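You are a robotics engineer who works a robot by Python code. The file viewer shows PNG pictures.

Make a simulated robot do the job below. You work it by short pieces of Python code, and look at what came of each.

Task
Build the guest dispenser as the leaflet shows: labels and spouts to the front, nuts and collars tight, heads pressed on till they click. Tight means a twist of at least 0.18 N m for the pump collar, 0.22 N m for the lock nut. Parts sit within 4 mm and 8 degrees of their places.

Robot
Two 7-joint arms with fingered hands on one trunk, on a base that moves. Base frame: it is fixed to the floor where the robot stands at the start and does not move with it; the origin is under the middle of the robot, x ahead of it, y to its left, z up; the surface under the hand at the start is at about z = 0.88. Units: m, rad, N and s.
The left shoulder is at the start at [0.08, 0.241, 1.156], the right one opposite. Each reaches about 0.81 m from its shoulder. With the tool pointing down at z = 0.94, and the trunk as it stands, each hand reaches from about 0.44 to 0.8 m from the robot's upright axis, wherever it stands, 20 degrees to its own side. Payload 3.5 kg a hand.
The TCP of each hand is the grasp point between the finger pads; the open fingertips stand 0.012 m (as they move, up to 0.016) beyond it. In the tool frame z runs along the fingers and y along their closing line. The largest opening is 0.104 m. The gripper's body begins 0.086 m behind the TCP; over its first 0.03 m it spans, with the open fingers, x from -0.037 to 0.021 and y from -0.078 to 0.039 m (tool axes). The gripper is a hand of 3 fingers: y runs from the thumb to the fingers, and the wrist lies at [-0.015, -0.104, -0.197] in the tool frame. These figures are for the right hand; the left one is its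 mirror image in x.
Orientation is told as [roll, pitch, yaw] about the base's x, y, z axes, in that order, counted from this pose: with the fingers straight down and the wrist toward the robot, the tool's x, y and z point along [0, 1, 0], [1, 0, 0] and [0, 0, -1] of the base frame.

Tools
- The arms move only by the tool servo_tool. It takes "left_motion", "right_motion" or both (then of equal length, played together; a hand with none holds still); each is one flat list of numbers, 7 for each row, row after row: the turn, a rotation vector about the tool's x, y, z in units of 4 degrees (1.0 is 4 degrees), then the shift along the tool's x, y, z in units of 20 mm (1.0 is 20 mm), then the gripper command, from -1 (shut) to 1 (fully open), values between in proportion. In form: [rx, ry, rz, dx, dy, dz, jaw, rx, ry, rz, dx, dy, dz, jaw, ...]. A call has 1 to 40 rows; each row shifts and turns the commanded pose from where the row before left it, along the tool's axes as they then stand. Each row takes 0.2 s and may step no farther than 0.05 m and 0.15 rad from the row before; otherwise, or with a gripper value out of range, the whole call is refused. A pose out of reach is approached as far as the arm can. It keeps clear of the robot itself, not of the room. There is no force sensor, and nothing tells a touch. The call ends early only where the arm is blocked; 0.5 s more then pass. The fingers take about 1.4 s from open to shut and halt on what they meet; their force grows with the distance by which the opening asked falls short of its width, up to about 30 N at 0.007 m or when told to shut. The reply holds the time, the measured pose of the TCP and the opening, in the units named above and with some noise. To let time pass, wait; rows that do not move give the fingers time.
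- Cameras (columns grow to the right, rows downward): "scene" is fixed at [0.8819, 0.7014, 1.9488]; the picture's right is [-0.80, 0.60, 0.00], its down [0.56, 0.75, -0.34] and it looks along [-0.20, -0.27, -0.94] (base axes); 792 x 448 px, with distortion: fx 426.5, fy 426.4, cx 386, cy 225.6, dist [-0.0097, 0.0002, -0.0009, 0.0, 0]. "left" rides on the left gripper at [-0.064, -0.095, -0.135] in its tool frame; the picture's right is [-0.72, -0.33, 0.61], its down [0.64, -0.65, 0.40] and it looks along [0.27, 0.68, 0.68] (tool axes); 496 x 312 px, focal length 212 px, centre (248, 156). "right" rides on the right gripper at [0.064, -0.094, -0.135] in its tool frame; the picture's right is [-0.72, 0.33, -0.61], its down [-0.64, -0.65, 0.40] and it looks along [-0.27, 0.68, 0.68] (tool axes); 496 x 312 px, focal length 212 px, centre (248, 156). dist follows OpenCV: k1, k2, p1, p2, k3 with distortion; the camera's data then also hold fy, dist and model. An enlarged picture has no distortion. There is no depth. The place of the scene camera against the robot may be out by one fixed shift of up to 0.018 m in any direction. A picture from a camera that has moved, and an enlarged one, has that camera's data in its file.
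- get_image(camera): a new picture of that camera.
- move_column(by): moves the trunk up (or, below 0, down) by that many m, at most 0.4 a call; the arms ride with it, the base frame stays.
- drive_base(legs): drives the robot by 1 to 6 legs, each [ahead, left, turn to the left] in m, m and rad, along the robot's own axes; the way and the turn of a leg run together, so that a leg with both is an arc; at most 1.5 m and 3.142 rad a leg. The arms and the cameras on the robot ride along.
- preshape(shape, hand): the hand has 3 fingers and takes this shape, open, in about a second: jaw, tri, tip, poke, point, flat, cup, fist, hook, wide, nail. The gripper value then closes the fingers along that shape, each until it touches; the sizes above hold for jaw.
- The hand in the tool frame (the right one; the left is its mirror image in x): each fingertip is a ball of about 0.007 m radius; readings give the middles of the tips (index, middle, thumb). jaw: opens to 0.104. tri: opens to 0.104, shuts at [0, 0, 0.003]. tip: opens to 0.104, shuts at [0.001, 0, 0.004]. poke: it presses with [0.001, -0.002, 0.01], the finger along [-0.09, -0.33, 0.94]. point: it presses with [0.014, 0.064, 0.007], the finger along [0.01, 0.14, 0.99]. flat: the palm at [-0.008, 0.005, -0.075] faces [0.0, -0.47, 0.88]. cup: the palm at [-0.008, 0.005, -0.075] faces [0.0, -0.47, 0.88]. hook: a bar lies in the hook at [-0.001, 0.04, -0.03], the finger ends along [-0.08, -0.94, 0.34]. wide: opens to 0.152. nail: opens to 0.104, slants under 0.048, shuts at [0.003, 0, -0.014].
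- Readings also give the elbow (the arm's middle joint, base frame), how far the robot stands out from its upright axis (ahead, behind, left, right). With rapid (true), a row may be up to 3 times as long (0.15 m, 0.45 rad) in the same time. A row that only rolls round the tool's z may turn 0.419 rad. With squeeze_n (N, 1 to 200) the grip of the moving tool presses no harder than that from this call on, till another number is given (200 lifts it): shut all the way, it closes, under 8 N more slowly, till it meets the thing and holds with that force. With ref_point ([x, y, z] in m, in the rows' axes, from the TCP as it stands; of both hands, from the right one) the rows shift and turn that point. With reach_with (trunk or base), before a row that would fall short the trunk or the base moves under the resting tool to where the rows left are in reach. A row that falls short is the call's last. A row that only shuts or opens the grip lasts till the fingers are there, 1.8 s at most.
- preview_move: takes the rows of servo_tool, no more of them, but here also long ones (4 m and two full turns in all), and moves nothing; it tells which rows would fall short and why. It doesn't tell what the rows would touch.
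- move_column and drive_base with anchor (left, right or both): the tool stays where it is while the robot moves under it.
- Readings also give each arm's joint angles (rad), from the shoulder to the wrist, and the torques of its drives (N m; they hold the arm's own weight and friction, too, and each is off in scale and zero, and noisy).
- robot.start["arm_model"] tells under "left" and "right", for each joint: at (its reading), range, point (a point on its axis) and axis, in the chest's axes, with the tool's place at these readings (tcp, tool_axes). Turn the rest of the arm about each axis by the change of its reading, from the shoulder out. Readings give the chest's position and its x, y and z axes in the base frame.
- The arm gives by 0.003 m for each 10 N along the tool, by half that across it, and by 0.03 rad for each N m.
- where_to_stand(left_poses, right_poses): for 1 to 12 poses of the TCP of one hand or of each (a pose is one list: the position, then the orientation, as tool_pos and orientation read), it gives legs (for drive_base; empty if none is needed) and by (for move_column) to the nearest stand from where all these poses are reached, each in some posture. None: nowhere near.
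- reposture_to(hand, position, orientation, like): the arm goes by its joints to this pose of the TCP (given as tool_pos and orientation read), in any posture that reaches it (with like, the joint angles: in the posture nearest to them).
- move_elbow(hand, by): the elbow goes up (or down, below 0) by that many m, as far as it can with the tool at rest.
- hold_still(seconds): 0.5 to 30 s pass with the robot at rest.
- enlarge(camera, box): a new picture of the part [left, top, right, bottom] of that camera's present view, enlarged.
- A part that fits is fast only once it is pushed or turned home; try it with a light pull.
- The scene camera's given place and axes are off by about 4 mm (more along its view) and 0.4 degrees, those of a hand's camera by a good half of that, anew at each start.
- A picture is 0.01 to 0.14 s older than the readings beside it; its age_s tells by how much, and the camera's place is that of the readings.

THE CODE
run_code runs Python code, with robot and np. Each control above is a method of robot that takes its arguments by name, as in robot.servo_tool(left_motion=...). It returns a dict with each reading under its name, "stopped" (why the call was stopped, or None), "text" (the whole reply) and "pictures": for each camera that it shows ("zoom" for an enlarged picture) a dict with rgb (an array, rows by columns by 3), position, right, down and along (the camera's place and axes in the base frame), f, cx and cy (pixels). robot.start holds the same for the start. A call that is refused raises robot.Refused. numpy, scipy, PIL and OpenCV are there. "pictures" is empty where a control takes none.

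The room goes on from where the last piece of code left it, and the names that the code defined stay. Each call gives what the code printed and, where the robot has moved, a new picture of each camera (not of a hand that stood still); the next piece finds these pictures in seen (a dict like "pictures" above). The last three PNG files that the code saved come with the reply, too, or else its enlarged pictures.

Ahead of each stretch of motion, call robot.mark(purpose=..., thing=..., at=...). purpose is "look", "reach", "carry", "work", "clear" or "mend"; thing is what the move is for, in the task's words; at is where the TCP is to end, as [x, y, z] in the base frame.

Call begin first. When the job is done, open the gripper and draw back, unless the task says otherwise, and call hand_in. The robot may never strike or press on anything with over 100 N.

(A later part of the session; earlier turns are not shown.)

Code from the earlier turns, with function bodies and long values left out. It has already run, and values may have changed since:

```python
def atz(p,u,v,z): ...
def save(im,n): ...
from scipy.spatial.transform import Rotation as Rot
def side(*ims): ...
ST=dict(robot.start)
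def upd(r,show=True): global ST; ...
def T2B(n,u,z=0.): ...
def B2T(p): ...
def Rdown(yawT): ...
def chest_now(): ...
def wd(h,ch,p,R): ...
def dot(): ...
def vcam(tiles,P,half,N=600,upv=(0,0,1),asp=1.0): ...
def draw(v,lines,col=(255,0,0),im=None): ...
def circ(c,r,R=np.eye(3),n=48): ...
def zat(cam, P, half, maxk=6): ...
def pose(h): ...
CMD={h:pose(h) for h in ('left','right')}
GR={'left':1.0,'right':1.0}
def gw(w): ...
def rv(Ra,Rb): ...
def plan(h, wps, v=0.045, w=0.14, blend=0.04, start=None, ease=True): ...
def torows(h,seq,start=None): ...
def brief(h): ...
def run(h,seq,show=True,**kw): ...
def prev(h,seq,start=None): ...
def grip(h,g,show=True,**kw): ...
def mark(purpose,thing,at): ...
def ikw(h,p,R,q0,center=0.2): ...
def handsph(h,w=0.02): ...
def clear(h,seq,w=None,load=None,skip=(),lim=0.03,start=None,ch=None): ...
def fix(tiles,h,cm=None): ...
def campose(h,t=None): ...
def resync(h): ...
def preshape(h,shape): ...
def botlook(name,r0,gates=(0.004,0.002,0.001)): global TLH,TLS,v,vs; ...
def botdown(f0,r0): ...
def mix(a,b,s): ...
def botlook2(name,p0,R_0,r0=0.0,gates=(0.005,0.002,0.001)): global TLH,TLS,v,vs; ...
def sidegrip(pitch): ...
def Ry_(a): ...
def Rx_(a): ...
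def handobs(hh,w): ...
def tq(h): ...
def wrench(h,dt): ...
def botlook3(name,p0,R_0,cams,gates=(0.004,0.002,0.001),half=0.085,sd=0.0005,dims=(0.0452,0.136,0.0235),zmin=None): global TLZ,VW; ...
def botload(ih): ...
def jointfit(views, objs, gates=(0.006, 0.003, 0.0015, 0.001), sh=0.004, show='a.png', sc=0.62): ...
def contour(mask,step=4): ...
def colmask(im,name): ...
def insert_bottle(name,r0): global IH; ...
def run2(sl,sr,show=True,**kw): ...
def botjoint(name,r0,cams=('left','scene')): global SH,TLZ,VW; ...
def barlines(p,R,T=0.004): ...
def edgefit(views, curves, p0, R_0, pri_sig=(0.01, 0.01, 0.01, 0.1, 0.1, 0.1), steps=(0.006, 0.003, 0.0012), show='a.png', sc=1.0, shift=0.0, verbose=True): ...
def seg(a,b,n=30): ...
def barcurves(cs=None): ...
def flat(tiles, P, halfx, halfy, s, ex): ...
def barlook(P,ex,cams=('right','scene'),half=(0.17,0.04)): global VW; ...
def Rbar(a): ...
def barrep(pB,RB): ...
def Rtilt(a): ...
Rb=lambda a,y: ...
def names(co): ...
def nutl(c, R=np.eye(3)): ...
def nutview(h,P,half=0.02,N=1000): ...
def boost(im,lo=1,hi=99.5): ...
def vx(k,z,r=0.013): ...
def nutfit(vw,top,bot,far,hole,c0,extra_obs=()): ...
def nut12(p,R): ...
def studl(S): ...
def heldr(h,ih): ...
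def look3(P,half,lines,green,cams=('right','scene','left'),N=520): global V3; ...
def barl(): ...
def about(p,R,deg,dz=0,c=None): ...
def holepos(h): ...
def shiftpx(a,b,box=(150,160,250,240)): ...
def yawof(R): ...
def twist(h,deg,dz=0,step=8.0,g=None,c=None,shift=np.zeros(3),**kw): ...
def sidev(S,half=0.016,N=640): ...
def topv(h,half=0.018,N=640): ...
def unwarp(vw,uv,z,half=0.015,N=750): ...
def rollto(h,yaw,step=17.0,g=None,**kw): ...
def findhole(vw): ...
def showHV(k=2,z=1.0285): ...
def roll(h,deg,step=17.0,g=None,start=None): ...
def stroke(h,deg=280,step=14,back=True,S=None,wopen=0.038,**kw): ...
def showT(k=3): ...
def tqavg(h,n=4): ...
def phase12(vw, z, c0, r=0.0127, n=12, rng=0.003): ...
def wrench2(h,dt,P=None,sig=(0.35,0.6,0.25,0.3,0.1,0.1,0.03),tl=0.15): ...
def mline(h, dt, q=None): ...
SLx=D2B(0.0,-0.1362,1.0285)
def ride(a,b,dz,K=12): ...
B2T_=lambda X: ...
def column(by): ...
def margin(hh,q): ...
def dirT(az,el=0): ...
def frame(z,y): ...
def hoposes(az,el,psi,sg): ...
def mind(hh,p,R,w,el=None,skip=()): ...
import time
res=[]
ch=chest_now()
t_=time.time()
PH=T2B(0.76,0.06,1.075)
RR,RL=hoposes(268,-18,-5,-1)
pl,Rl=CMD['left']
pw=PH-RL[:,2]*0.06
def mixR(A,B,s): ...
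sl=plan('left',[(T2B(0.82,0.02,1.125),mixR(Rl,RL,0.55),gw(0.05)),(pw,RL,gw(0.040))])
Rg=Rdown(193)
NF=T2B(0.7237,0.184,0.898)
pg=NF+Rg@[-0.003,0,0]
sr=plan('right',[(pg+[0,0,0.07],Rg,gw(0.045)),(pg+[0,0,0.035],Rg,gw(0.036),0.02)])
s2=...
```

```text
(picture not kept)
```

```python
res=[]; ch=chest_now(); t_=time.time()
for P in (T2B(0.78,0.09,1.10),T2B(0.78,0.10,1.15),T2B(0.76,0.13,1.12),T2B(0.76,0.05,1.15),T2B(0.80,0.13,1.17)):
  for az in (235,250,265,280):
    for el in (-15,0,15,30,45):
      for psi,sg in ((0,1),(-20,1),(-40,1),(-60,1),(20,1),(60,-1),(80,-1),(100,-1)):
        RR,RL=hoposes(az,el,psi,sg); o=[]
        if wd('right',ch,P,RR)>0.56 or wd('left',ch,P,RL)>0.56: continue
        if min(mind('right',P,RR,0.03)[0],mind('left',P,RL,0.03)[0])<0.03: continue
        for hh,R in (('right',RR),('left',RL)):
            q,e,elb=ikw(hh,P,R,np.array(ST[hh+'_joint angles'])); o.append((e,margin(hh,q).min(),mind(hh,P,R,0.03,elb),q.round(1),elb.round(2),np.degrees(np.linalg.norm(rv(R,CMD[hh][1] if hh=='left' else Rdown(193))))))
        if max(o[0][0],o[1][0])<0.002 and min(o[0][2][0],o[1][2][0])>0.03 and o[1][3][5]<-0.2: res.append((min(o[0][1],o[1][1]),B2T(P).round(2),az,el,psi,sg,o))
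print(len(res),time.time()-t_)
res.sort(key=lambda x:-min(x[0],0.45)*300+x[6][0][5]+x[6][1][5])
for r_ in res[:16]: print(round(r_[0],2),r_[1:6],[(float(x[2][0]),x[3].tolist(),x[4].tolist(),round(x[5])) for x in r_[6]])
```

```text
35 15.024560928344727
0.36 (array([0.8 , 0.13, 1.17]), 265, 15, 20, 1) [(0.087, [0.7, -0.0, -0.0, 1.0, 2.0, -1.1, -0.2], [1.18, 0.22, 1.08], 105), (0.042, [0.9, -0.0, -0.1, 0.9, 2.0, -1.4, -1.9], [0.98, -0.2, 1.12], 65)]
0.44 (array([0.76, 0.05, 1.15]), 265, 15, -20, 1) [(0.067, [0.8, 0.0, -0.4, 1.1, 1.7, -0.9, 0.7], [1.16, 0.24, 1.1], 110), (0.039, [0.6, 0.1, -0.0, 1.3, 2.0, -1.1, -1.1], [1.03, -0.26, 1.07], 100)]
0.5 (array([0.76, 0.05, 1.15]), 250, 15, -20, 1) [(0.045, [0.7, 0.2, -0.7, 1.4, 1.5, -0.4, 1.1], [1.19, 0.26, 1.08], 114), (0.054, [0.9, 0.1, -0.0, 0.8, 2.0, -1.4, -1.2], [0.98, -0.24, 1.12], 99)]
0.35 (array([0.8 , 0.13, 1.17]), 265, 30, 0, 1) [(0.068, [0.6, -0.0, -0.1, 1.1, 2.0, -1.0, 0.2], [1.19, 0.21, 1.07], 121), (0.063, [0.8, 0.1, -0.4, 1.3, 1.9, -1.0, -1.2], [0.99, -0.25, 1.1], 76)]
0.58 (array([0.8 , 0.13, 1.17]), 265, 15, -40, 1) [(0.122, [0.8, 0.3, -0.5, 1.3, 1.7, -1.1, 1.2], [1.18, 0.31, 1.12], 116), (0.033, [0.6, 0.2, -0.4, 1.6, 1.7, -0.5, -0.5], [1.03, -0.27, 1.06], 118)]
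0.33 (array([0.8 , 0.13, 1.17]), 250, 30, 0, 1) [(0.046, [0.4, -0.1, -0.1, 1.4, 2.0, -0.7, 0.1], [1.23, 0.19, 1.04], 123), (0.083, [1.0, 0.0, -0.3, 0.8, 1.9, -1.4, -1.4], [0.96, -0.21, 1.16], 75)]
0.49 (array([0.8 , 0.13, 1.17]), 250, 15, -40, 1) [(0.107, [0.7, 0.4, -0.5, 1.6, 1.5, -0.7, 1.5], [1.22, 0.33, 1.1], 121), (0.035, [0.7, 0.1, -0.3, 1.3, 1.9, -0.9, -0.7], [1.01, -0.24, 1.08], 116)]
0.55 (array([0.78, 0.1 , 1.15]), 250, 30, -40, 1) [(0.055, [0.6, 0.1, -0.4, 1.4, 1.7, -0.7, 1.1], [1.21, 0.26, 1.06], 133), (0.074, [0.8, 0.3, -0.4, 1.3, 1.8, -0.9, -0.6], [0.98, -0.28, 1.11], 109)]
0.47 (array([0.76, 0.13, 1.12]), 250, 30, -40, 1) [(0.064, [0.6, 0.1, -0.3, 1.1, 1.8, -0.9, 0.9], [1.19, 0.24, 1.07], 133), (0.05, [0.9, 0.1, -0.4, 1.0, 1.8, -1.0, -0.8], [0.98, -0.24, 1.12], 109)]
0.64 (array([0.8 , 0.13, 1.17]), 250, 30, -40, 1) [(0.083, [0.6, 0.2, -0.4, 1.5, 1.7, -0.8, 1.2], [1.23, 0.28, 1.06], 133), (0.077, [0.8, 0.3, -0.5, 1.4, 1.7, -0.8, -0.4], [0.98, -0.27, 1.11], 109)]
0.23 (array([0.8 , 0.13, 1.17]), 265, 30, 20, 1) [(0.051, [0.7, -0.2, 0.1, 0.9, 2.1, -1.2, -0.3], [1.17, 0.19, 1.08], 120), (0.079, [0.9, 0.1, -0.3, 1.1, 1.9, -1.3, -1.6], [0.97, -0.23, 1.14], 59)]
0.44 (array([0.8 , 0.13, 1.17]), 250, 45, -40, 1) [(0.054, [0.5, 0.0, -0.2, 1.3, 1.9, -0.9, 1.0], [1.22, 0.22, 1.05], 144), (0.123, [1.0, 0.4, -0.7, 1.4, 1.6, -0.8, -0.2], [0.95, -0.29, 1.15], 103)]
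0.43 (array([0.8 , 0.13, 1.17]), 235, 45, -40, 1) [(0.036, [0.4, 0.0, -0.3, 1.5, 1.9, -0.5, 0.9], [1.25, 0.21, 1.03], 148), (0.118, [1.1, 0.2, -0.6, 1.1, 1.8, -1.2, -0.6], [0.94, -0.24, 1.18], 98)]
0.41 (array([0.8 , 0.13, 1.17]), 235, 15, -40, 1) [(0.093, [0.5, 0.3, -0.4, 1.8, 0.9, -0.7, 1.9], [1.24, 0.28, 1.06], 128), (0.051, [0.9, 0.0, -0.2, 0.8, 2.0, -1.3, -0.8], [0.97, -0.2, 1.13], 114)]
0.43 (array([0.8 , 0.13, 1.17]), 265, 45, -40, 1) [(0.073, [0.7, 0.0, -0.2, 1.0, 2.0, -1.2, 0.9], [1.18, 0.24, 1.08], 141), (0.124, [0.9, 0.4, -0.8, 1.7, 1.0, -0.7, 0.4], [0.95, -0.31, 1.14], 109)]
0.5 (array([0.76, 0.05, 1.15]), 265, 15, -60, 1) [(0.111, [1.0, 0.1, -0.6, 0.9, 1.7, -1.2, 1.4], [1.12, 0.26, 1.15], 124), (0.059, [0.6, 0.5, -0.6, 1.7, 1.7, -0.3, 0.1], [1.01, -0.37, 1.09], 137)]
at 294 s; pictures: none, as the robot has not moved
```

```python
PH=T2B(0.77,0.09,1.135); RR,RL=hoposes(254,26,-36,1)
pw=PH-RL[:,2]*0.055
sl=plan('left',[(pw,RL,gw(0.040))])
clear('left',sl,lim=0.06); r=prev('left',sl)
s2=plan('right',[(pg,Rg,None),(pg+[0,0,0.04],Rg,None),(T2B(0.75,0.15,1.06),mixR(Rg,RR,0.5),None),(PH,RR,None)],start=sr[-1][:2])
clear('right',s2[4:],lim=0.06,start=s2[3][:2],w=0.02); r=prev('right',sr+s2)
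s3=plan('left',[(PH,RL,None),(pw,RL,None),(T2B(0.80,-0.07,1.11),Rdown(160),None),(SLx+[0,0,0.03],Rdown(218),None)],start=sl[-1][:2],w=0.2,v=0.06,ease=False)
r=robot.preview_move(left_motion=torows('left',sl+s3)); print(r['text'][:200]); clear('left',s3,start=sl[-1][:2],w=0.02,lim=0.06)
def hh_dist(pl,Rl,wl,pr,Rr,wr):
    A=handsph('left',wl); B=handsph('right',wr); PA=pl+A[:,:3]@Rl.T; PB=pr+B[:,:3]@Rr.T
    return (np.linalg.norm(PA[:,None]-PB[None],axis=2)-A[:,3:]-B[:,3]).min().round(3)
n=max(len(sl),len(sr)); print([hh_dist(*sl[min(i,len(sl)-1)][:2],0.05,*sr[min(i,len(sr)-1)][:2],0.08) for i in range(n)])
print([hh_dist(pw,RL,0.04,*x[:2],0.02) for x in s2]); dot()
```

```text
clear: {} wrist dist 0.37..0.50 rows 16
16 rows: every row is in reach
left fingertips at the last pose, as now bent (base frame): [[0.653, 0.369, 1.188], [0.64, 0.363, 1.179], [0.694, 0.345, 1.13]]
clear: {'table': (49, 1, 'z0.00'), 'postR': (52, 15, 'z-0.14'), 'bar': (58, 15, 'z-0.14'), 'nutR': (51, 15, 'z-0.14')} wrist dist 0.51..0.58 rows 15
29 rows: every row is in reach
right fingertips at the last pose, as now bent (base frame): [[0.645, 0.394, 1.135], [0.656, 0.389, 1.121], [0.676, 0.405, 1.145]]
every row is in reach
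left fingertips at the last pose, as now bent (base frame): [[0.814, 0.213, 1.054], [0.829, 0.205, 1.054], [0.856, 0.275, 1.055]]
clear: {'postL': (15, 14, 'z0.00'), 'botteal': (37, 14, 'z0.00'), 'bar': (36, 14, 'z0.00')} wrist dist 0.33..0.50 rows 14
[np.float64(0.105), np.float64(0.111), np.float64(0.102), np.float64(0.08), np.float64(0.064), np.float64(0.056), np.float64(0.058), np.float64(0.07), np.float64(0.087), np.float64(0.095), np.float64(0.101), np.float64(0.107), np.float64(0.114), np.float64(0.119), np.float64(0.123), np.float64(0.125)]
[np.float64(0.133), np.float64(0.13), np.float64(0.118), np.float64(0.117), np.float64(0.116), np.float64(0.118), np.float64(0.124), np.float64(0.134), np.float64(0.142), np.float64(0.125), np.float64(0.113), np.float64(0.101), np.float64(0.09), np.float64(0.079), np.float64(0.068), np.float64(0.059), np.float64(0.049), np.float64(0.041), np.float64(0.037)]
at 294 s; pictures: scene, dot.png
```

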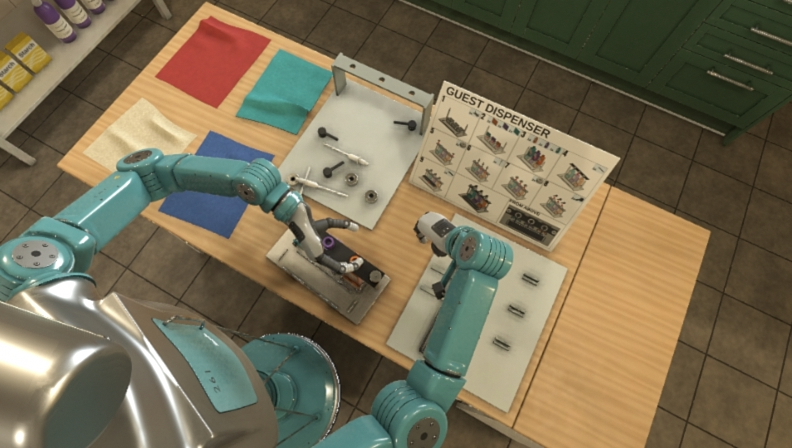

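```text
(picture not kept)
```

```python
h='right'
mark('mend','lock nut',pg)
preshape('right','nail')
sr=plan('right',[(pg+[0,0,0.07],Rg,gw(0.045)),(pg+[0,0,0.03],Rg,gw(0.034),0.015)],v=0.03)
run2(sl,sr); print(ST['right_fingertips'])
def nutu(c,R=np.eye(3)):  # upside down: c = centre of the face on the table
    return [circ(c,0.013,R),circ(c+R[:,2]*0.009,0.013,R),circ(c+R[:,2]*0.014,0.0073,R),circ(c+R[:,2]*0.014,0.0034,R)]
cU=T2B(0.7237,0.184,0.884)
def tipc(h): p,R=pose(h); return [circ(p+R@np.array(t),0.007) for t in ST[h+'_fingertips']]
look3(cU+[0,0,0.015],0.04,lambda:nutu(cU),tipc(h),cams=('right','scene'),N=700)
```

```text
nail [[0.0003, 0.0547, 0.0046], [-0.0091, -0.0049, -0.0426], [0.0002, -0.058, 0.0021]] 0.0932
t 298.9 left T [0.7563 0.0413 1.1592] D [-0.1285  0.0174  1.1592] oriT [-50.2 -46.9 132.9] w 0.042 | err mm [-0.1 -1.2  0.1] deg [0.01 0.24 0.09] 
   q [0.838, 0.529, -0.644, 1.302, 2.327, -0.768, -0.862] tq [12.05, 2.75, 6.26, 2.91, 0.89, 0.09, 0.0] el [ 0.97 -0.35  1.14] chest z 1.3102 stopped: None
t 298.9 right T [0.7225 0.1896 0.9079] D [-0.1815  0.16    0.9079] oriT [ 1.000e-01  0.000e+00 -1.669e+02] w 0.034 | err mm [-0.6  2.6  0.9] deg [-0.09 -0.07  0.12] 
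   q [1.201, -0.138, -0.88, 0.197, 1.021, -0.672, -0.414] tq [15.19, -3.41, 0.83, 3.9, 0.11, 0.58, 0.0] el [1.08 0.2  1.21] chest z 1.3102 stopped: None
[[0.0019, 0.0239, -0.0139], [-0.0092, -0.0046, -0.0465], [0.0012, -0.0252, -0.0154]]
at 299 s; pictures: scene, right, left, a.png
```

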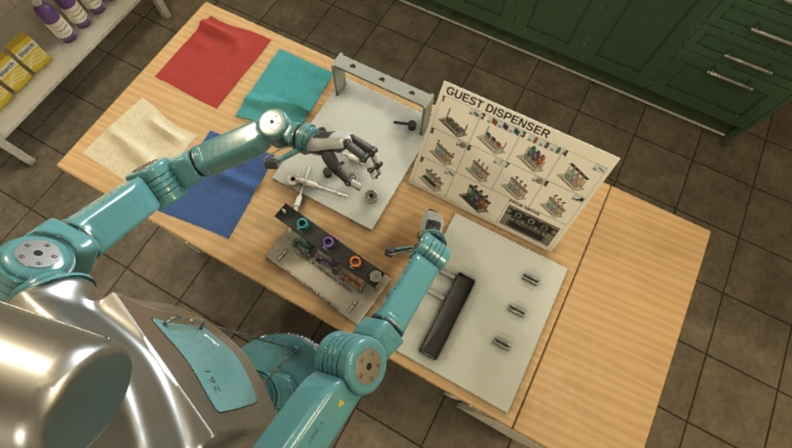

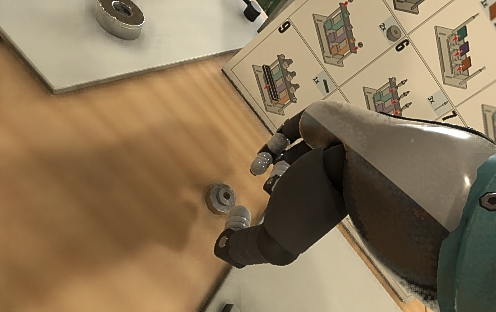

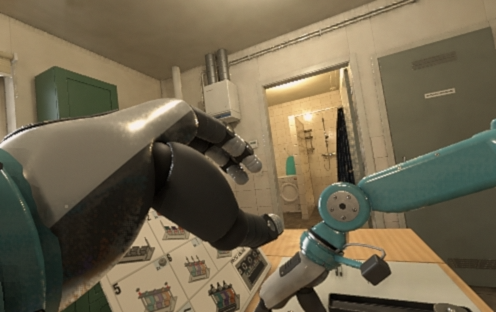

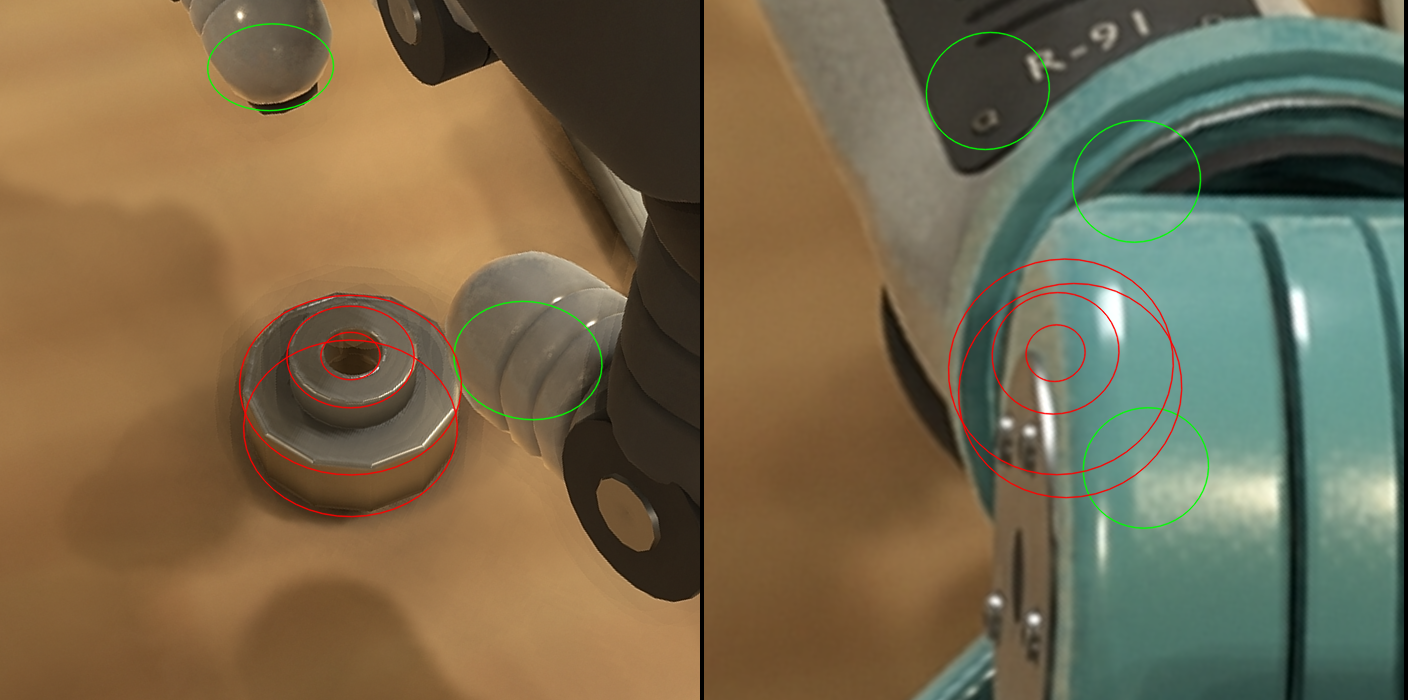

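```python
resync(h)
pg=cU-Rg@[0.0017,-0.0006,0]; pg[2]=0.877
t0=tq(h); mark('mend','lock nut',pg)
run(h,plan(h,[(pg+[0,0,0.018],Rg,None,0.008),(pg,Rg,None,0.006)],blend=0.005)); print(wrench(h,tq(h)-t0),ST['right_fingertips'])
look3(cU+[0,0,0.008],0.04,lambda:nutu(cU),tipc(h),cams=('right','left'),N=700)
```

```text
tcp vs cam [-0.8  0.6 -1.6] [-0.1   0.06 -0.04]
t 299.4 right T [0.7239 0.1872 0.9066] D [-0.1798  0.1578  0.9066] oriT [ 1.000e-01  0.000e+00 -1.669e+02] w 0.034 | err mm [ 1.2  1.6 29.6] deg [-0.09 -0.07  0.12] 
   q [1.22, -0.15, -0.988, 0.154, 1.152, -0.649, -0.436] tq [15.88, -3.01, 0.83, 3.53, 0.16, 0.53, -0.07] el [1.08 0.19 1.21] chest z 1.3102 stopped: None
(array([-0.6, -1.3, -1.5]), array([ 0.18,  0.03, -0.17])) [[0.0019, 0.0239, -0.0139], [-0.0092, -0.0046, -0.0465], [0.0012, -0.0252, -0.0154]]
at 299 s; pictures: scene, a.png
```

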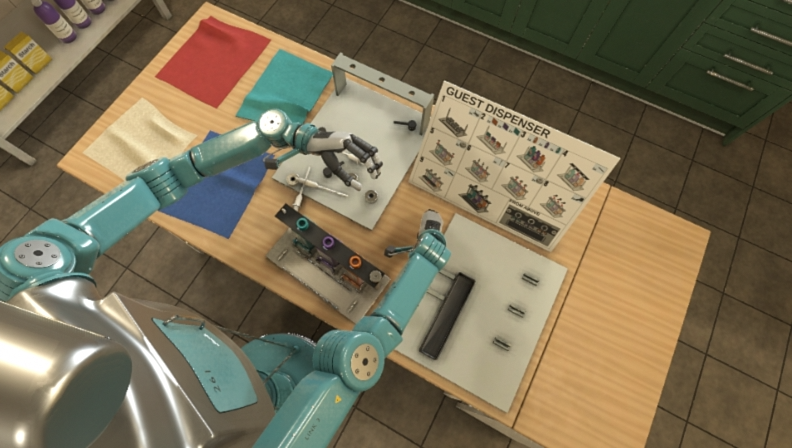

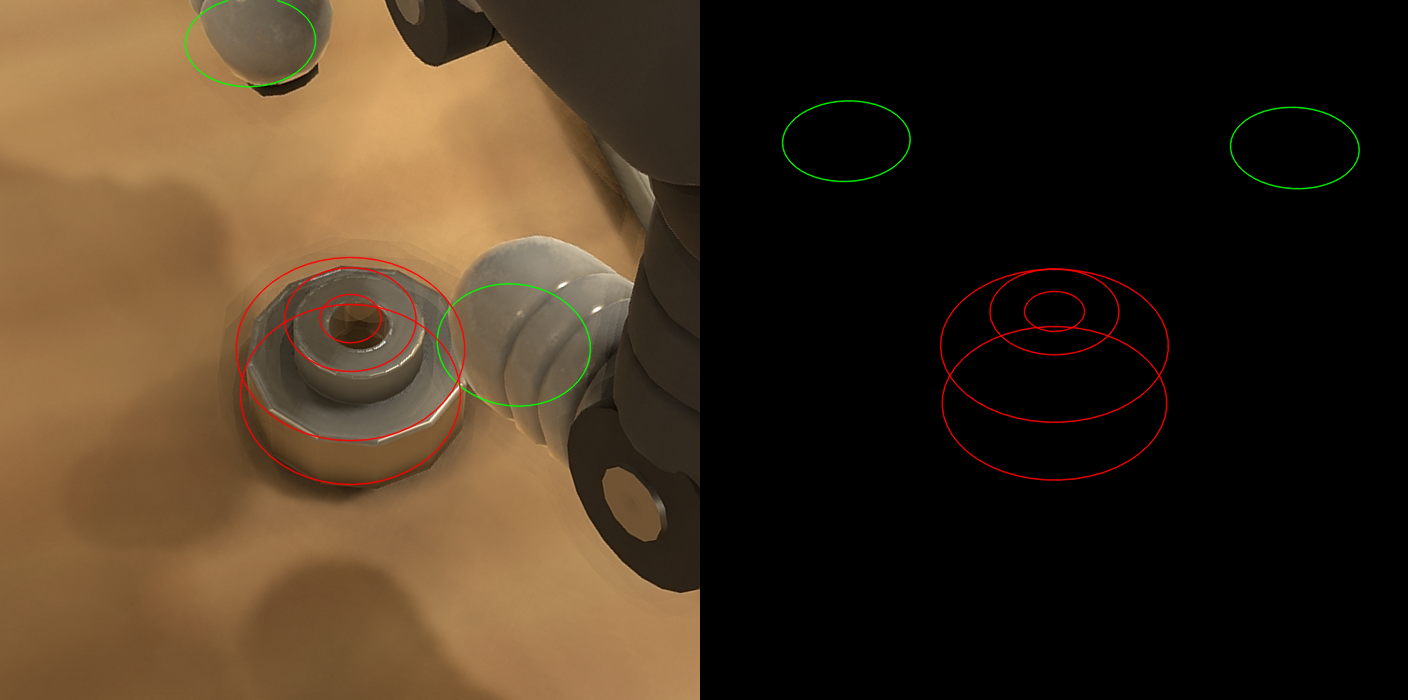

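```python
def chk(r,hs):
    bad=[l for l in r['text'].split('\n') if 'out of reach' in l or 'short' in l]
    if r['stopped'] or bad:
        print('STOPPED',r['stopped'],bad)
        for hh in hs: CMD[hh]=pose(hh); brief(hh)
        raise RuntimeError('stopped')
def run(h,seq,show=True,**kw):
    for k in range(0,len(seq),40):
        part=seq[k:k+40]
        r=upd(robot.servo_tool(**{h+'_motion':torows(h,part)},**kw),False)
        CMD[h]=part[-1][:2]; GR[h]=part[-1][2]; chk(r,[h])
    if show: brief(h)
    return r
def run2(sl,sr,show=True,**kw):
    n=max(len(sl),len(sr)); sl=sl+[sl[-1]]*(n-len(sl)); sr=sr+[sr[-1]]*(n-len(sr))
    for k in range(0,n,40):
        a,b=sl[k:k+40],sr[k:k+40]
        r=upd(robot.servo_tool(left_motion=torows('left',a),right_motion=torows('right',b),**kw),False)
        for hh,s in (('left',a),('right',b)): CMD[hh]=s[-1][:2]; GR[hh]=s[-1][2]
        chk(r,['left','right'])
    if show: brief('left'); brief('right')
mark('mend','lock nut',pg)
r=upd(robot.move_column(by=-0.045,anchor='both'),False); print(r['stopped'],[l for l in r['text'].split('\n') if 'short' in l or 'reach' in l])
resync('right'); resync('left'); brief('right'); brief('left')
t0=tq(h)
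run(h,plan(h,[(pg+[0,0,0.018],Rg,None,0.008),(pg+[0,0,0.002],Rg,None,0.006)],blend=0.005)); print(wrench(h,tq(h)-t0),ST['right_fingertips'])
look3(cU+[0,0,0.008],0.04,lambda:nutu(cU),tipc(h),cams=('right',),N=800)
```

```text
None ['right hand out of reach, approached as far as the arm can: row 1']
tcp vs cam [ 0.1  0.1 -1. ] [ 0.02 -0.06  0.14]
tcp vs cam [ 0.4 -1.3  0.5] [ 0.12  0.03 -0.2 ]
t 300.3 right T [0.7231 0.1879 0.9057] D [-0.1806  0.1584  0.9057] oriT [ 1.000e-01  0.000e+00 -1.668e+02] w 0.034 | err mm [ 0.1  0.  -0.5] deg [-0.03 -0.01  0.07] 
   q [1.264, -0.201, -0.949, 0.033, 1.196, -0.635, -0.531] tq [15.74, -3.33, 0.13, 3.3, 0.19, 0.57, 0.05] el [1.07 0.18 1.21] chest z 1.3052 stopped: None
t 300.3 left T [0.7564 0.0414 1.1593] D [-0.1285  0.0175  1.1593] oriT [-50.2 -47.  132.8] w 0.042 | err mm [-0.1 -0.7  0.3] deg [ 0.04  0.11 -0.02] 
   q [0.845, 0.538, -0.648, 1.319, 2.321, -0.757, -0.845] tq [12.55, 3.84, 6.21, 2.73, 1.03, 0.08, 0.01] el [ 0.97 -0.35  1.13] chest z 1.3052 stopped: None
STOPPED None ['right hand out of reach, approached as far as the arm can: row 3 (row 3: the arm is stretched; short by 0.006 m and 0.0 rad)']
t 301.3 right T [0.7238 0.1855 0.8938] D [-0.1797  0.156   0.8938] oriT [   0.     0.3 -167.1] w 0.034 | err mm [0. 0. 0.] deg [0. 0. 0.] 
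   q [1.185, -0.122, -0.983, 0.244, 1.063, -0.663, -0.346] tq [15.06, -3.28, 0.63, 3.54, 0.06, 0.67, 0.03] el [1.08 0.2  1.19] chest z 1.3048 stopped: None
Traceback (most recent call last):
  File "code157", line 26, in <module>
    run(h,plan(h,[(pg+[0,0,0.018],Rg,None,0.008),(pg+[0,0,0.002],Rg,None,0.006)],blend=0.005)); print(wrench(h,tq(h)-t0),ST['right_fingertips'])
    ~~~^^^^^^^^^^^^^^^^^^^^^^^^^^^^^^^^^^^^^^^^^^^^^^^^^^^^^^^^^^^^^^^^^^^^^^^^^^^^^^^^^^^^^^^
  File "code157", line 11, in run
    CMD[h]=part[-1][:2]; GR[h]=part[-1][2]; chk(r,[h])
                                            ~~~^^^^^^^
  File "code157", line 6, in chk
    raise RuntimeError('stopped')
RuntimeError: stopped
at 301 s; pictures: scene, right
```

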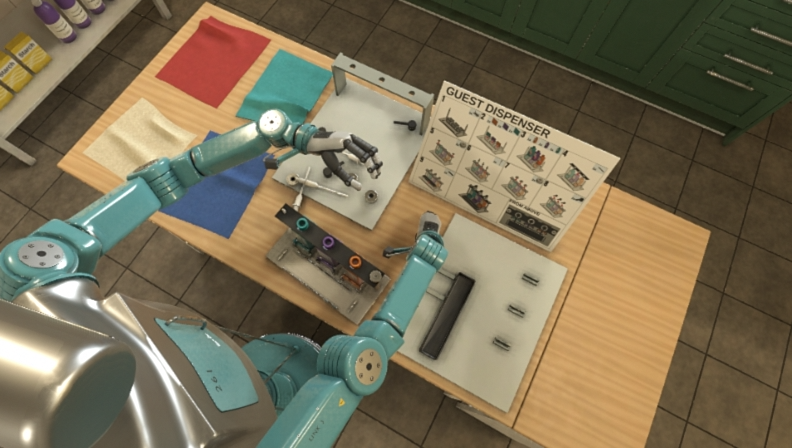

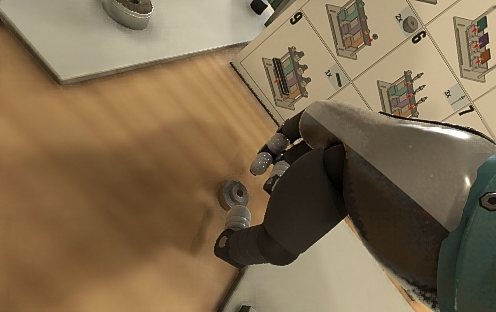

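```python
resync('right'); t0=tq(h)
mark('mend','lock nut',pg)
column(-0.014); print([l for l in ST['text'].split('\n') if 'short' in l or 'reach' in l]); brief('right'); brief('left'); print(wrench(h,tq(h)-t0),ST['right_fingertips'])
look3(cU+[0,0,0.008],0.04,lambda:nutu(cU),tipc(h),cams=('right',),N=800)
```

```text
tcp vs cam [-1.7  0.  -0.1] [-0.03 -0.04  0.06]
chest z [1.2107, 0.4792, 1.2909] None
[]
t 302.2 right T [0.7248 0.1846 0.8807] D [-0.1785  0.1554  0.8807] oriT [-1.000e-01  5.000e-01 -1.672e+02] w 0.0342 | err mm [-0.8  0.4 -0.1] deg [-0.01 -0.02  0.03] 
   q [1.091, -0.182, -0.248, 0.349, 0.372, -0.777, -0.426] tq [14.99, -3.67, -0.11, 5.41, 0.08, 0.65, 0.04] el [1.09 0.2  1.16] chest z 1.2909 stopped: None
t 302.2 left T [0.7567 0.0405 1.1451] D [-0.128   0.0167  1.1451] oriT [-50.1 -46.5 132.7] w 0.042 | err mm [-0.1 -0.8  0.3] deg [0.04 0.11 0.09] 
   q [0.714, 0.265, -0.178, 1.337, 1.792, -1.045, -0.634] tq [11.9, 1.84, 2.76, 3.37, 1.25, 0.22, -0.02] el [ 0.99 -0.29  1.07] chest z 1.2909 stopped: None
(array([-1.4,  0.5, -1.9]), array([-0.19, -0.13,  0.12])) [[0.0019, 0.0239, -0.0139], [-0.0092, -0.0046, -0.0465], [0.0012, -0.0252, -0.0154]]
at 302 s; pictures: scene, right, left, a.png
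```

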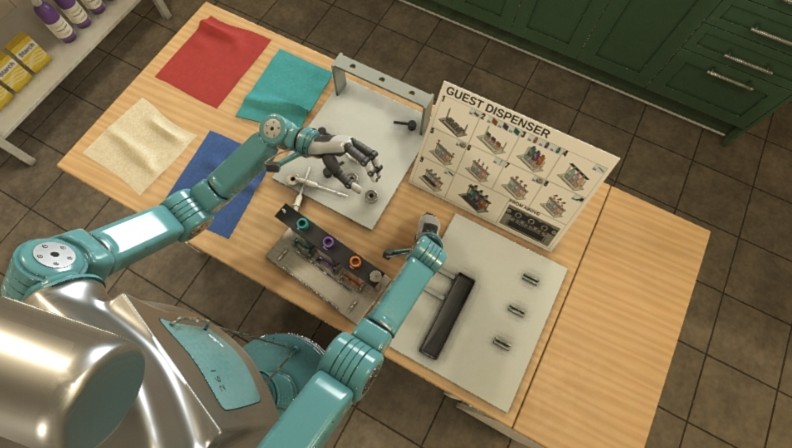

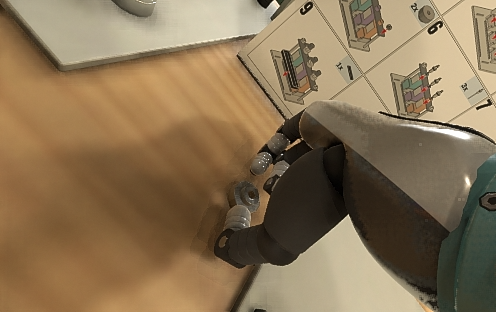

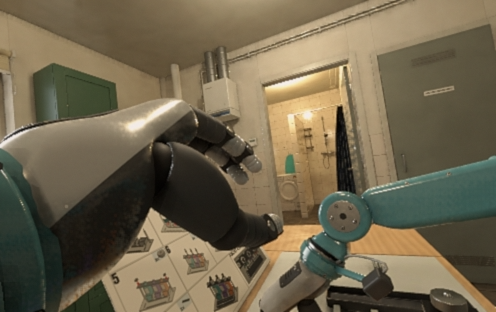

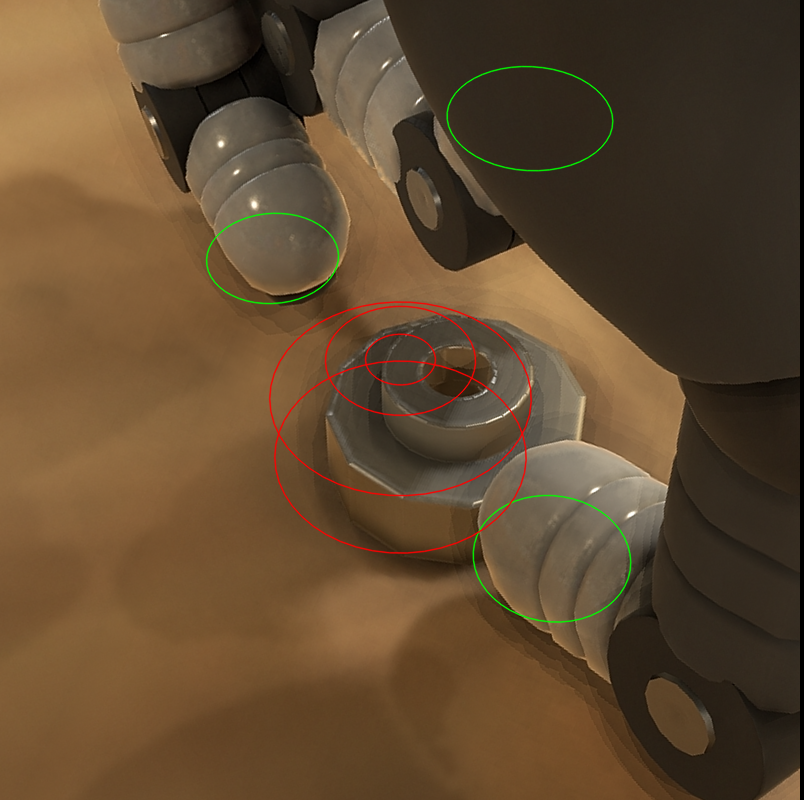

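```python
vw=V3['right']; cb=atz(vw,457,370,0.898); print(B2T(cb))
for uv in ((327,412),(349,463),(402,497),(585,397),(555,352),(510,324)):
    d=B2T(atz(vw,*uv,0.8927))-B2T(cb); print(round(np.hypot(d[0],d[1]),4),round(np.degrees(np.arctan2(d[1],d[0]))%30,1))
p_,R_=campose(h); print('nut in tool',(R_.T@(cb-p_)).round(4), B2T(p_))
```

```text
[0.72698893 0.1886751  0.898     ]
0.0127 13.4
0.0127 15.1
0.0127 15.2
0.013 15.8
0.0127 16.1
0.0129 13.0
nut in tool [-0.0027 -0.0029 -0.0166] [0.7248216  0.18551393 0.88140987]
at 302 s; pictures: none, as the robot has not moved
```

```python
resync(h); cU=np.array([cb[0],cb[1],0.884]); Rg=Rdown(180)
pg=cU-Rg@[0.0015,-0.0006,0]; pg[2]=0.8772
s=[(CMD[h][0]*0.4+0.6*(pg+[0,0,0.003]),Rdown(188),GR[h]),(pg+[0,0,0.003],Rdown(183),GR[h]),(pg+[0,0,0.002],Rg,GR[h]),(pg,Rg,GR[h])]
prev(h,s); t0=tq(h)
mark('mend','lock nut',pg)
run(h,s); print(wrench(h,tq(h)-t0),ST['right_fingertips'])
look3(cU+[0,0,0.008],0.04,lambda:nutu(cU),tipc(h),cams=('right',),N=800)
```

```text
tcp vs cam [ 0.4 -0.8 -0.7] [-0.13 -0.1  -0.06]
4 rows: every row is in reach
right fingertips at the last pose, as now bent (base frame): [[0.56, 0.462, 0.891], [0.581, 0.484, 0.923], [0.604, 0.484, 0.891]]
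t 303.4 right T [0.7247 0.1909 0.8768] D [-0.1795  0.1616  0.8768] oriT [  -0.2   -0.2 -179.9] w 0.0342 | err mm [-1.6  0.8 -0.4] deg [0.08 0.23 0.11] 
   q [1.004, -0.126, -0.501, 0.543, 0.304, -0.801, 0.038] tq [15.1, -4.41, 0.93, 5.48, 0.02, 0.68, -0.08] el [1.1  0.21 1.13] chest z 1.2921 stopped: None
(array([ 0.1, -0.3, -0.5]), array([ 0.03,  0.02, -0.17])) [[0.0019, 0.0239, -0.0139], [-0.0092, -0.0046, -0.0465], [0.0012, -0.0252, -0.0154]]
at 303 s; pictures: scene, right, a.png
```

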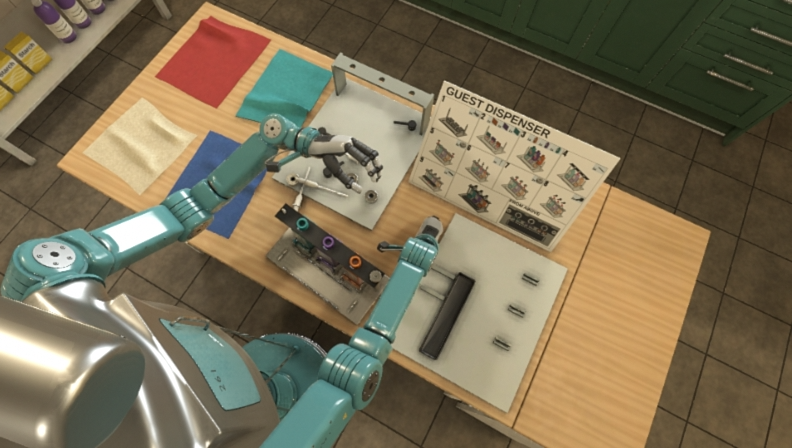

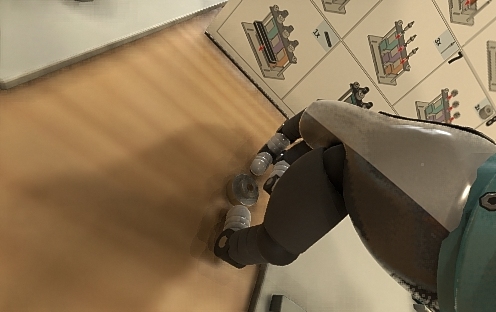

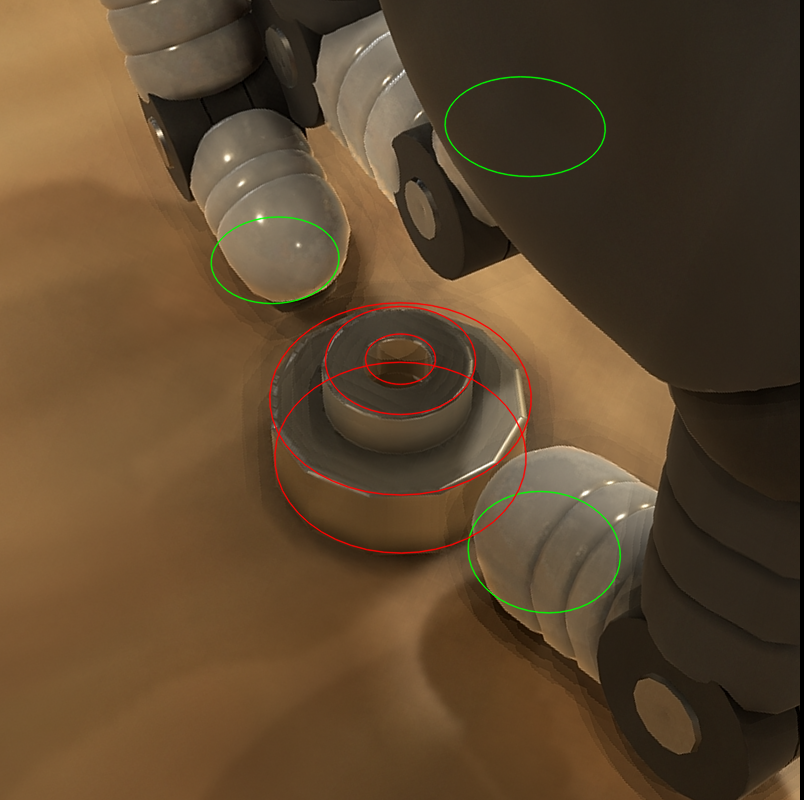

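```python
t0=tq(h); pa,Ra=CMD[h]; pa=pa+Ra@[0.0005,-0.001,0.0016]
mark('mend','lock nut',pa)
run(h,[(pa,Ra,GR[h])]); print(wrench(h,tq(h)-t0))
grip(h,-1,squeeze_n=7); print(ST['right_fingertips'],wrench(h,tq(h)-t0))
look3(cU+[0,0,0.008],0.03,lambda:nutu(cU),tipc(h),cams=('right',),N=800); a=V3['right']['rgb']
run(h,[(pa+[0,0,0.006],Ra,-1),(pa+[0,0,0.014],Ra,-1),(pa+[0,0,0.022],Ra,-1)]); print(ST['right_fingertips'])
look3(cU+[0,0,0.028],0.03,lambda:[],[],cams=('right',),N=800)
save(side(boost(a),boost(V3['right']['rgb'])),'a.png')
```

```text
t 304.0 right T [0.7274 0.1904 0.8752] D [-0.1768  0.1614  0.8752] oriT [-1.000e-01 -2.000e-01 -1.799e+02] w 0.0342 | err mm [-0.   0.7 -0.4] deg [-0.02  0.18  0.11] 
   q [0.993, -0.122, -0.501, 0.562, 0.3, -0.808, 0.042] tq [14.68, -3.17, 0.61, 5.92, -0.03, 0.7, 0.02] el [1.11 0.2  1.13] chest z 1.2921 stopped: None
(array([ 0.1, -0.6,  0.3]), array([ 0.06, -0.07,  0.13]))
t 305.6 right T [0.7273 0.1906 0.8754] D [-0.1768  0.1617  0.8754] oriT [-2.000e-01 -1.000e-01 -1.799e+02] w 0.0195 | err mm [-0.   1.  -0.2] deg [0.13 0.12 0.11] 
   q [0.993, -0.122, -0.501, 0.562, 0.3, -0.808, 0.042] tq [14.54, -3.78, 0.65, 5.78, 0.04, 0.56, -0.03] el [1.11 0.2  1.13] chest z 1.2921 stopped: None
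[[0.0034, 0.0168, -0.0142], [-0.0088, -0.0033, -0.0525], [0.0029, -0.0179, -0.0152]] (array([-0.9, -0.4, -0. ]), array([ 0.03, -0.06,  0.07]))
t 306.7 right T [0.7276 0.19   0.8966] D [-0.1765  0.161   0.8966] oriT [  -0.2   -0.2 -179.9] w 0.0191 | err mm [ 0.2  0.3 -1. ] deg [0.08 0.23 0.11] 
   q [1.002, -0.051, -0.656, 0.698, 0.4, -0.892, 0.14] tq [15.05, -2.67, 1.65, 5.73, -0.02, 0.6, -0.03] el [1.11 0.22 1.13] chest z 1.2908 stopped: None
[[0.0036, 0.0163, -0.014], [-0.0088, -0.0025, -0.0575], [0.0029, -0.0179, -0.0152]]
at 307 s; pictures: scene, right, a.png
```

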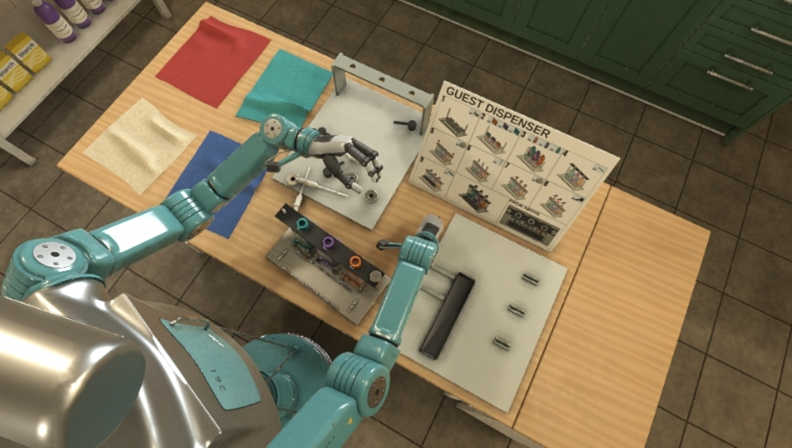

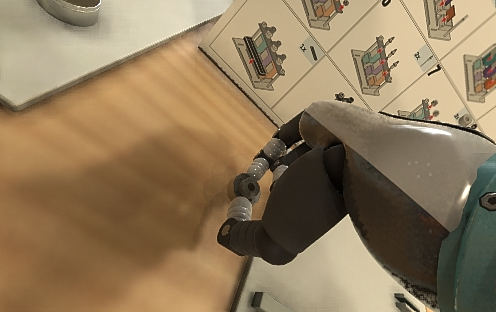

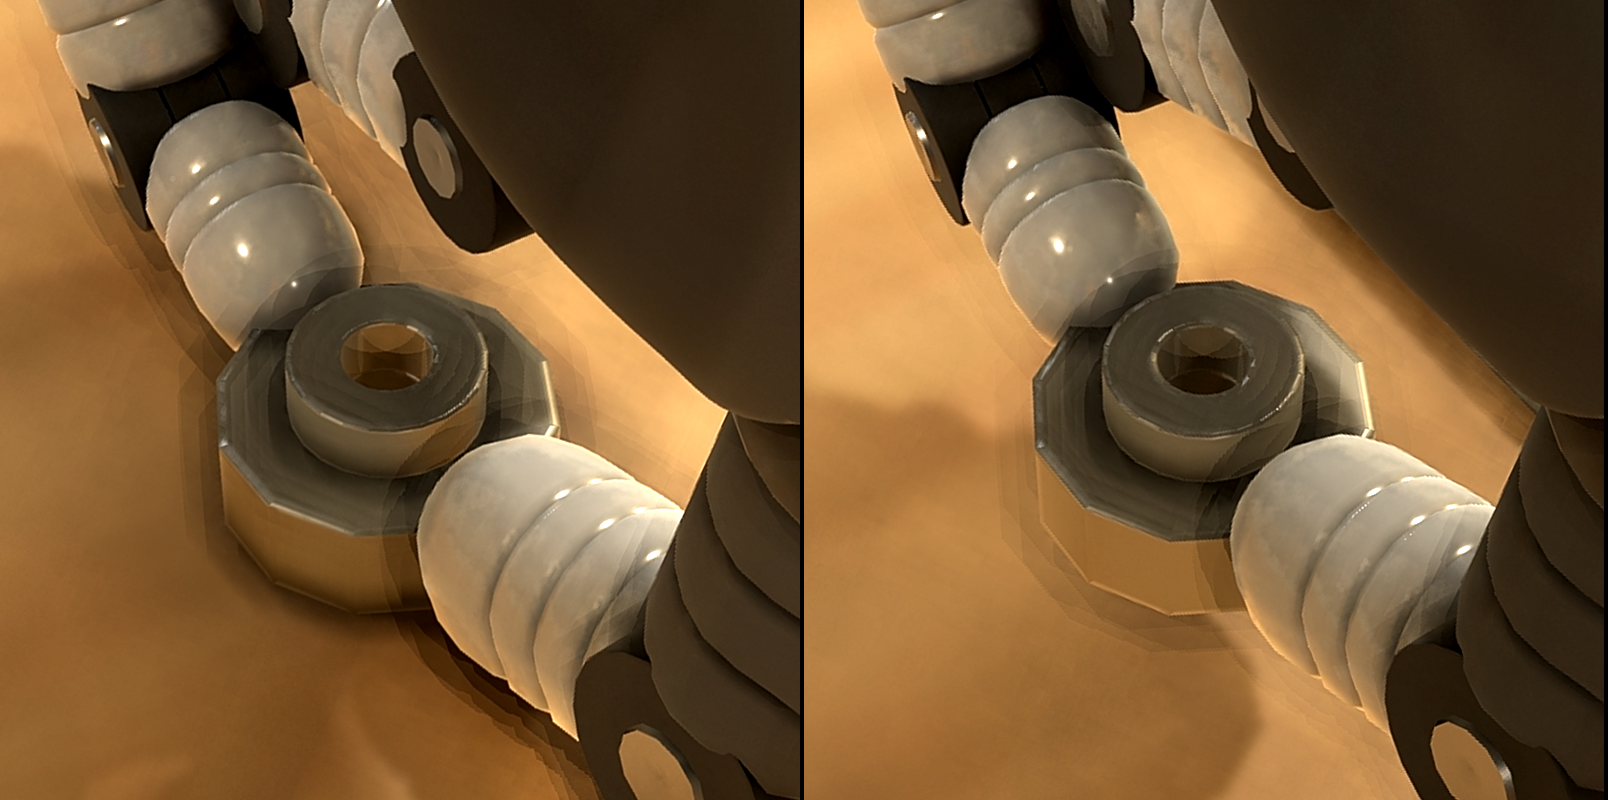

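```python
p_,R_=campose(h); vw=V3['right']; cb=atz(vw,399,357,p_[2]+0.0086+0.014); nR=R_.T@(cb-p_)+[0,0,0.014]; print('top-face centre in right tool',nR.round(4))
resync('left'); pa,Ra=CMD[h]
pr=PH-RR@nR
s2=plan('right',[(pa+[0,0,0.03],Ra,None,0.015),(T2B(0.75,0.15,1.05),mixR(Ra,RR,0.5),None),(pr,RR,None)],v=0.035,w=0.13)
clear('right',s2,lim=0.06,w=0.02); prev('right',s2)
sl=plan('left',[(PH-RL[:,2]*0.05,RL,gw(0.040))],v=0.004)
print([float(hh_dist(*sl[-1][:2],0.04,*x[:2],0.02)) for x in s2[-5:]])
mark('mend','lock nut',pr)
run2(sl,s2); print(ST['right_fingertips'])
VL=vcam(fix(zat('left',PH,0.035),'left'),PH,0.035,780,upv=-RL[:,2]); VR=vcam(fix(zat('right',PH,0.035),'right'),PH,0.035,780,upv=-RR[:,2])
RN=np.array([RL[:,0],-RL[:,1],-RL[:,2]]).T
save(side(draw(VL,nut12(PH,RN),im=boost(VL['rgb'])),draw(VR,nut12(PH,RN),im=boost(VR['rgb']))),'a.png')
```

```text
top-face centre in right tool [ 0.0032 -0.0022 -0.0086]
tcp vs cam [0.9 0.1 0.2] [-0.04  0.04 -0.04]
clear: {'table': (0, 1, 'z0.00'), 'postR': (47, 20, 'z-0.15'), 'botorange': (42, 1, 'z-0.14'), 'bar': (36, 1, 'z-0.14'), 'strip': (44, 1, 'z-0.01'), 'nutR': (43, 1, 'z-0.14')} wrist dist 0.50..0.56 rows 20
20 rows: every row is in reach
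right fingertips at the last pose, as now bent (base frame): [[0.649, 0.4, 1.122], [0.665, 0.443, 1.104], [0.674, 0.413, 1.14]]
[0.058, 0.047, 0.038, 0.031, 0.027]
t 311.1 left T [0.7567 0.0481 1.1589] D [-0.129   0.0242  1.1589] oriT [-50.4 -46.9 132.9] w 0.042 | err mm [-0.9  1.3  2. ] deg [0.14 0.24 0.02] 
   q [0.73, 0.262, -0.188, 1.358, 1.782, -1.028, -0.604] tq [12.32, 2.18, 3.18, 3.47, 1.18, 0.2, -0.01] el [ 0.99 -0.29  1.08] chest z 1.291 stopped: None
t 311.1 right T [0.7669 0.0822 1.1353] D [-0.1234  0.0593  1.1353] oriT [ 121.6   31.9 -178.1] w 0.0187 | err mm [-0.6  1.2 -0. ] deg [-0.37 -0.21 -0.04] 
   q [0.639, 0.061, -0.344, 1.299, 1.621, -0.812, 1.07] tq [12.7, -2.91, 1.64, 5.98, 0.48, 0.31, -0.21] el [1.19 0.24 1.05] chest z 1.291 stopped: None
[[0.0036, 0.0163, -0.014], [-0.0088, -0.0025, -0.0575], [0.0029, -0.0179, -0.0152]]
at 311 s; pictures: scene, right, left, a.png
```

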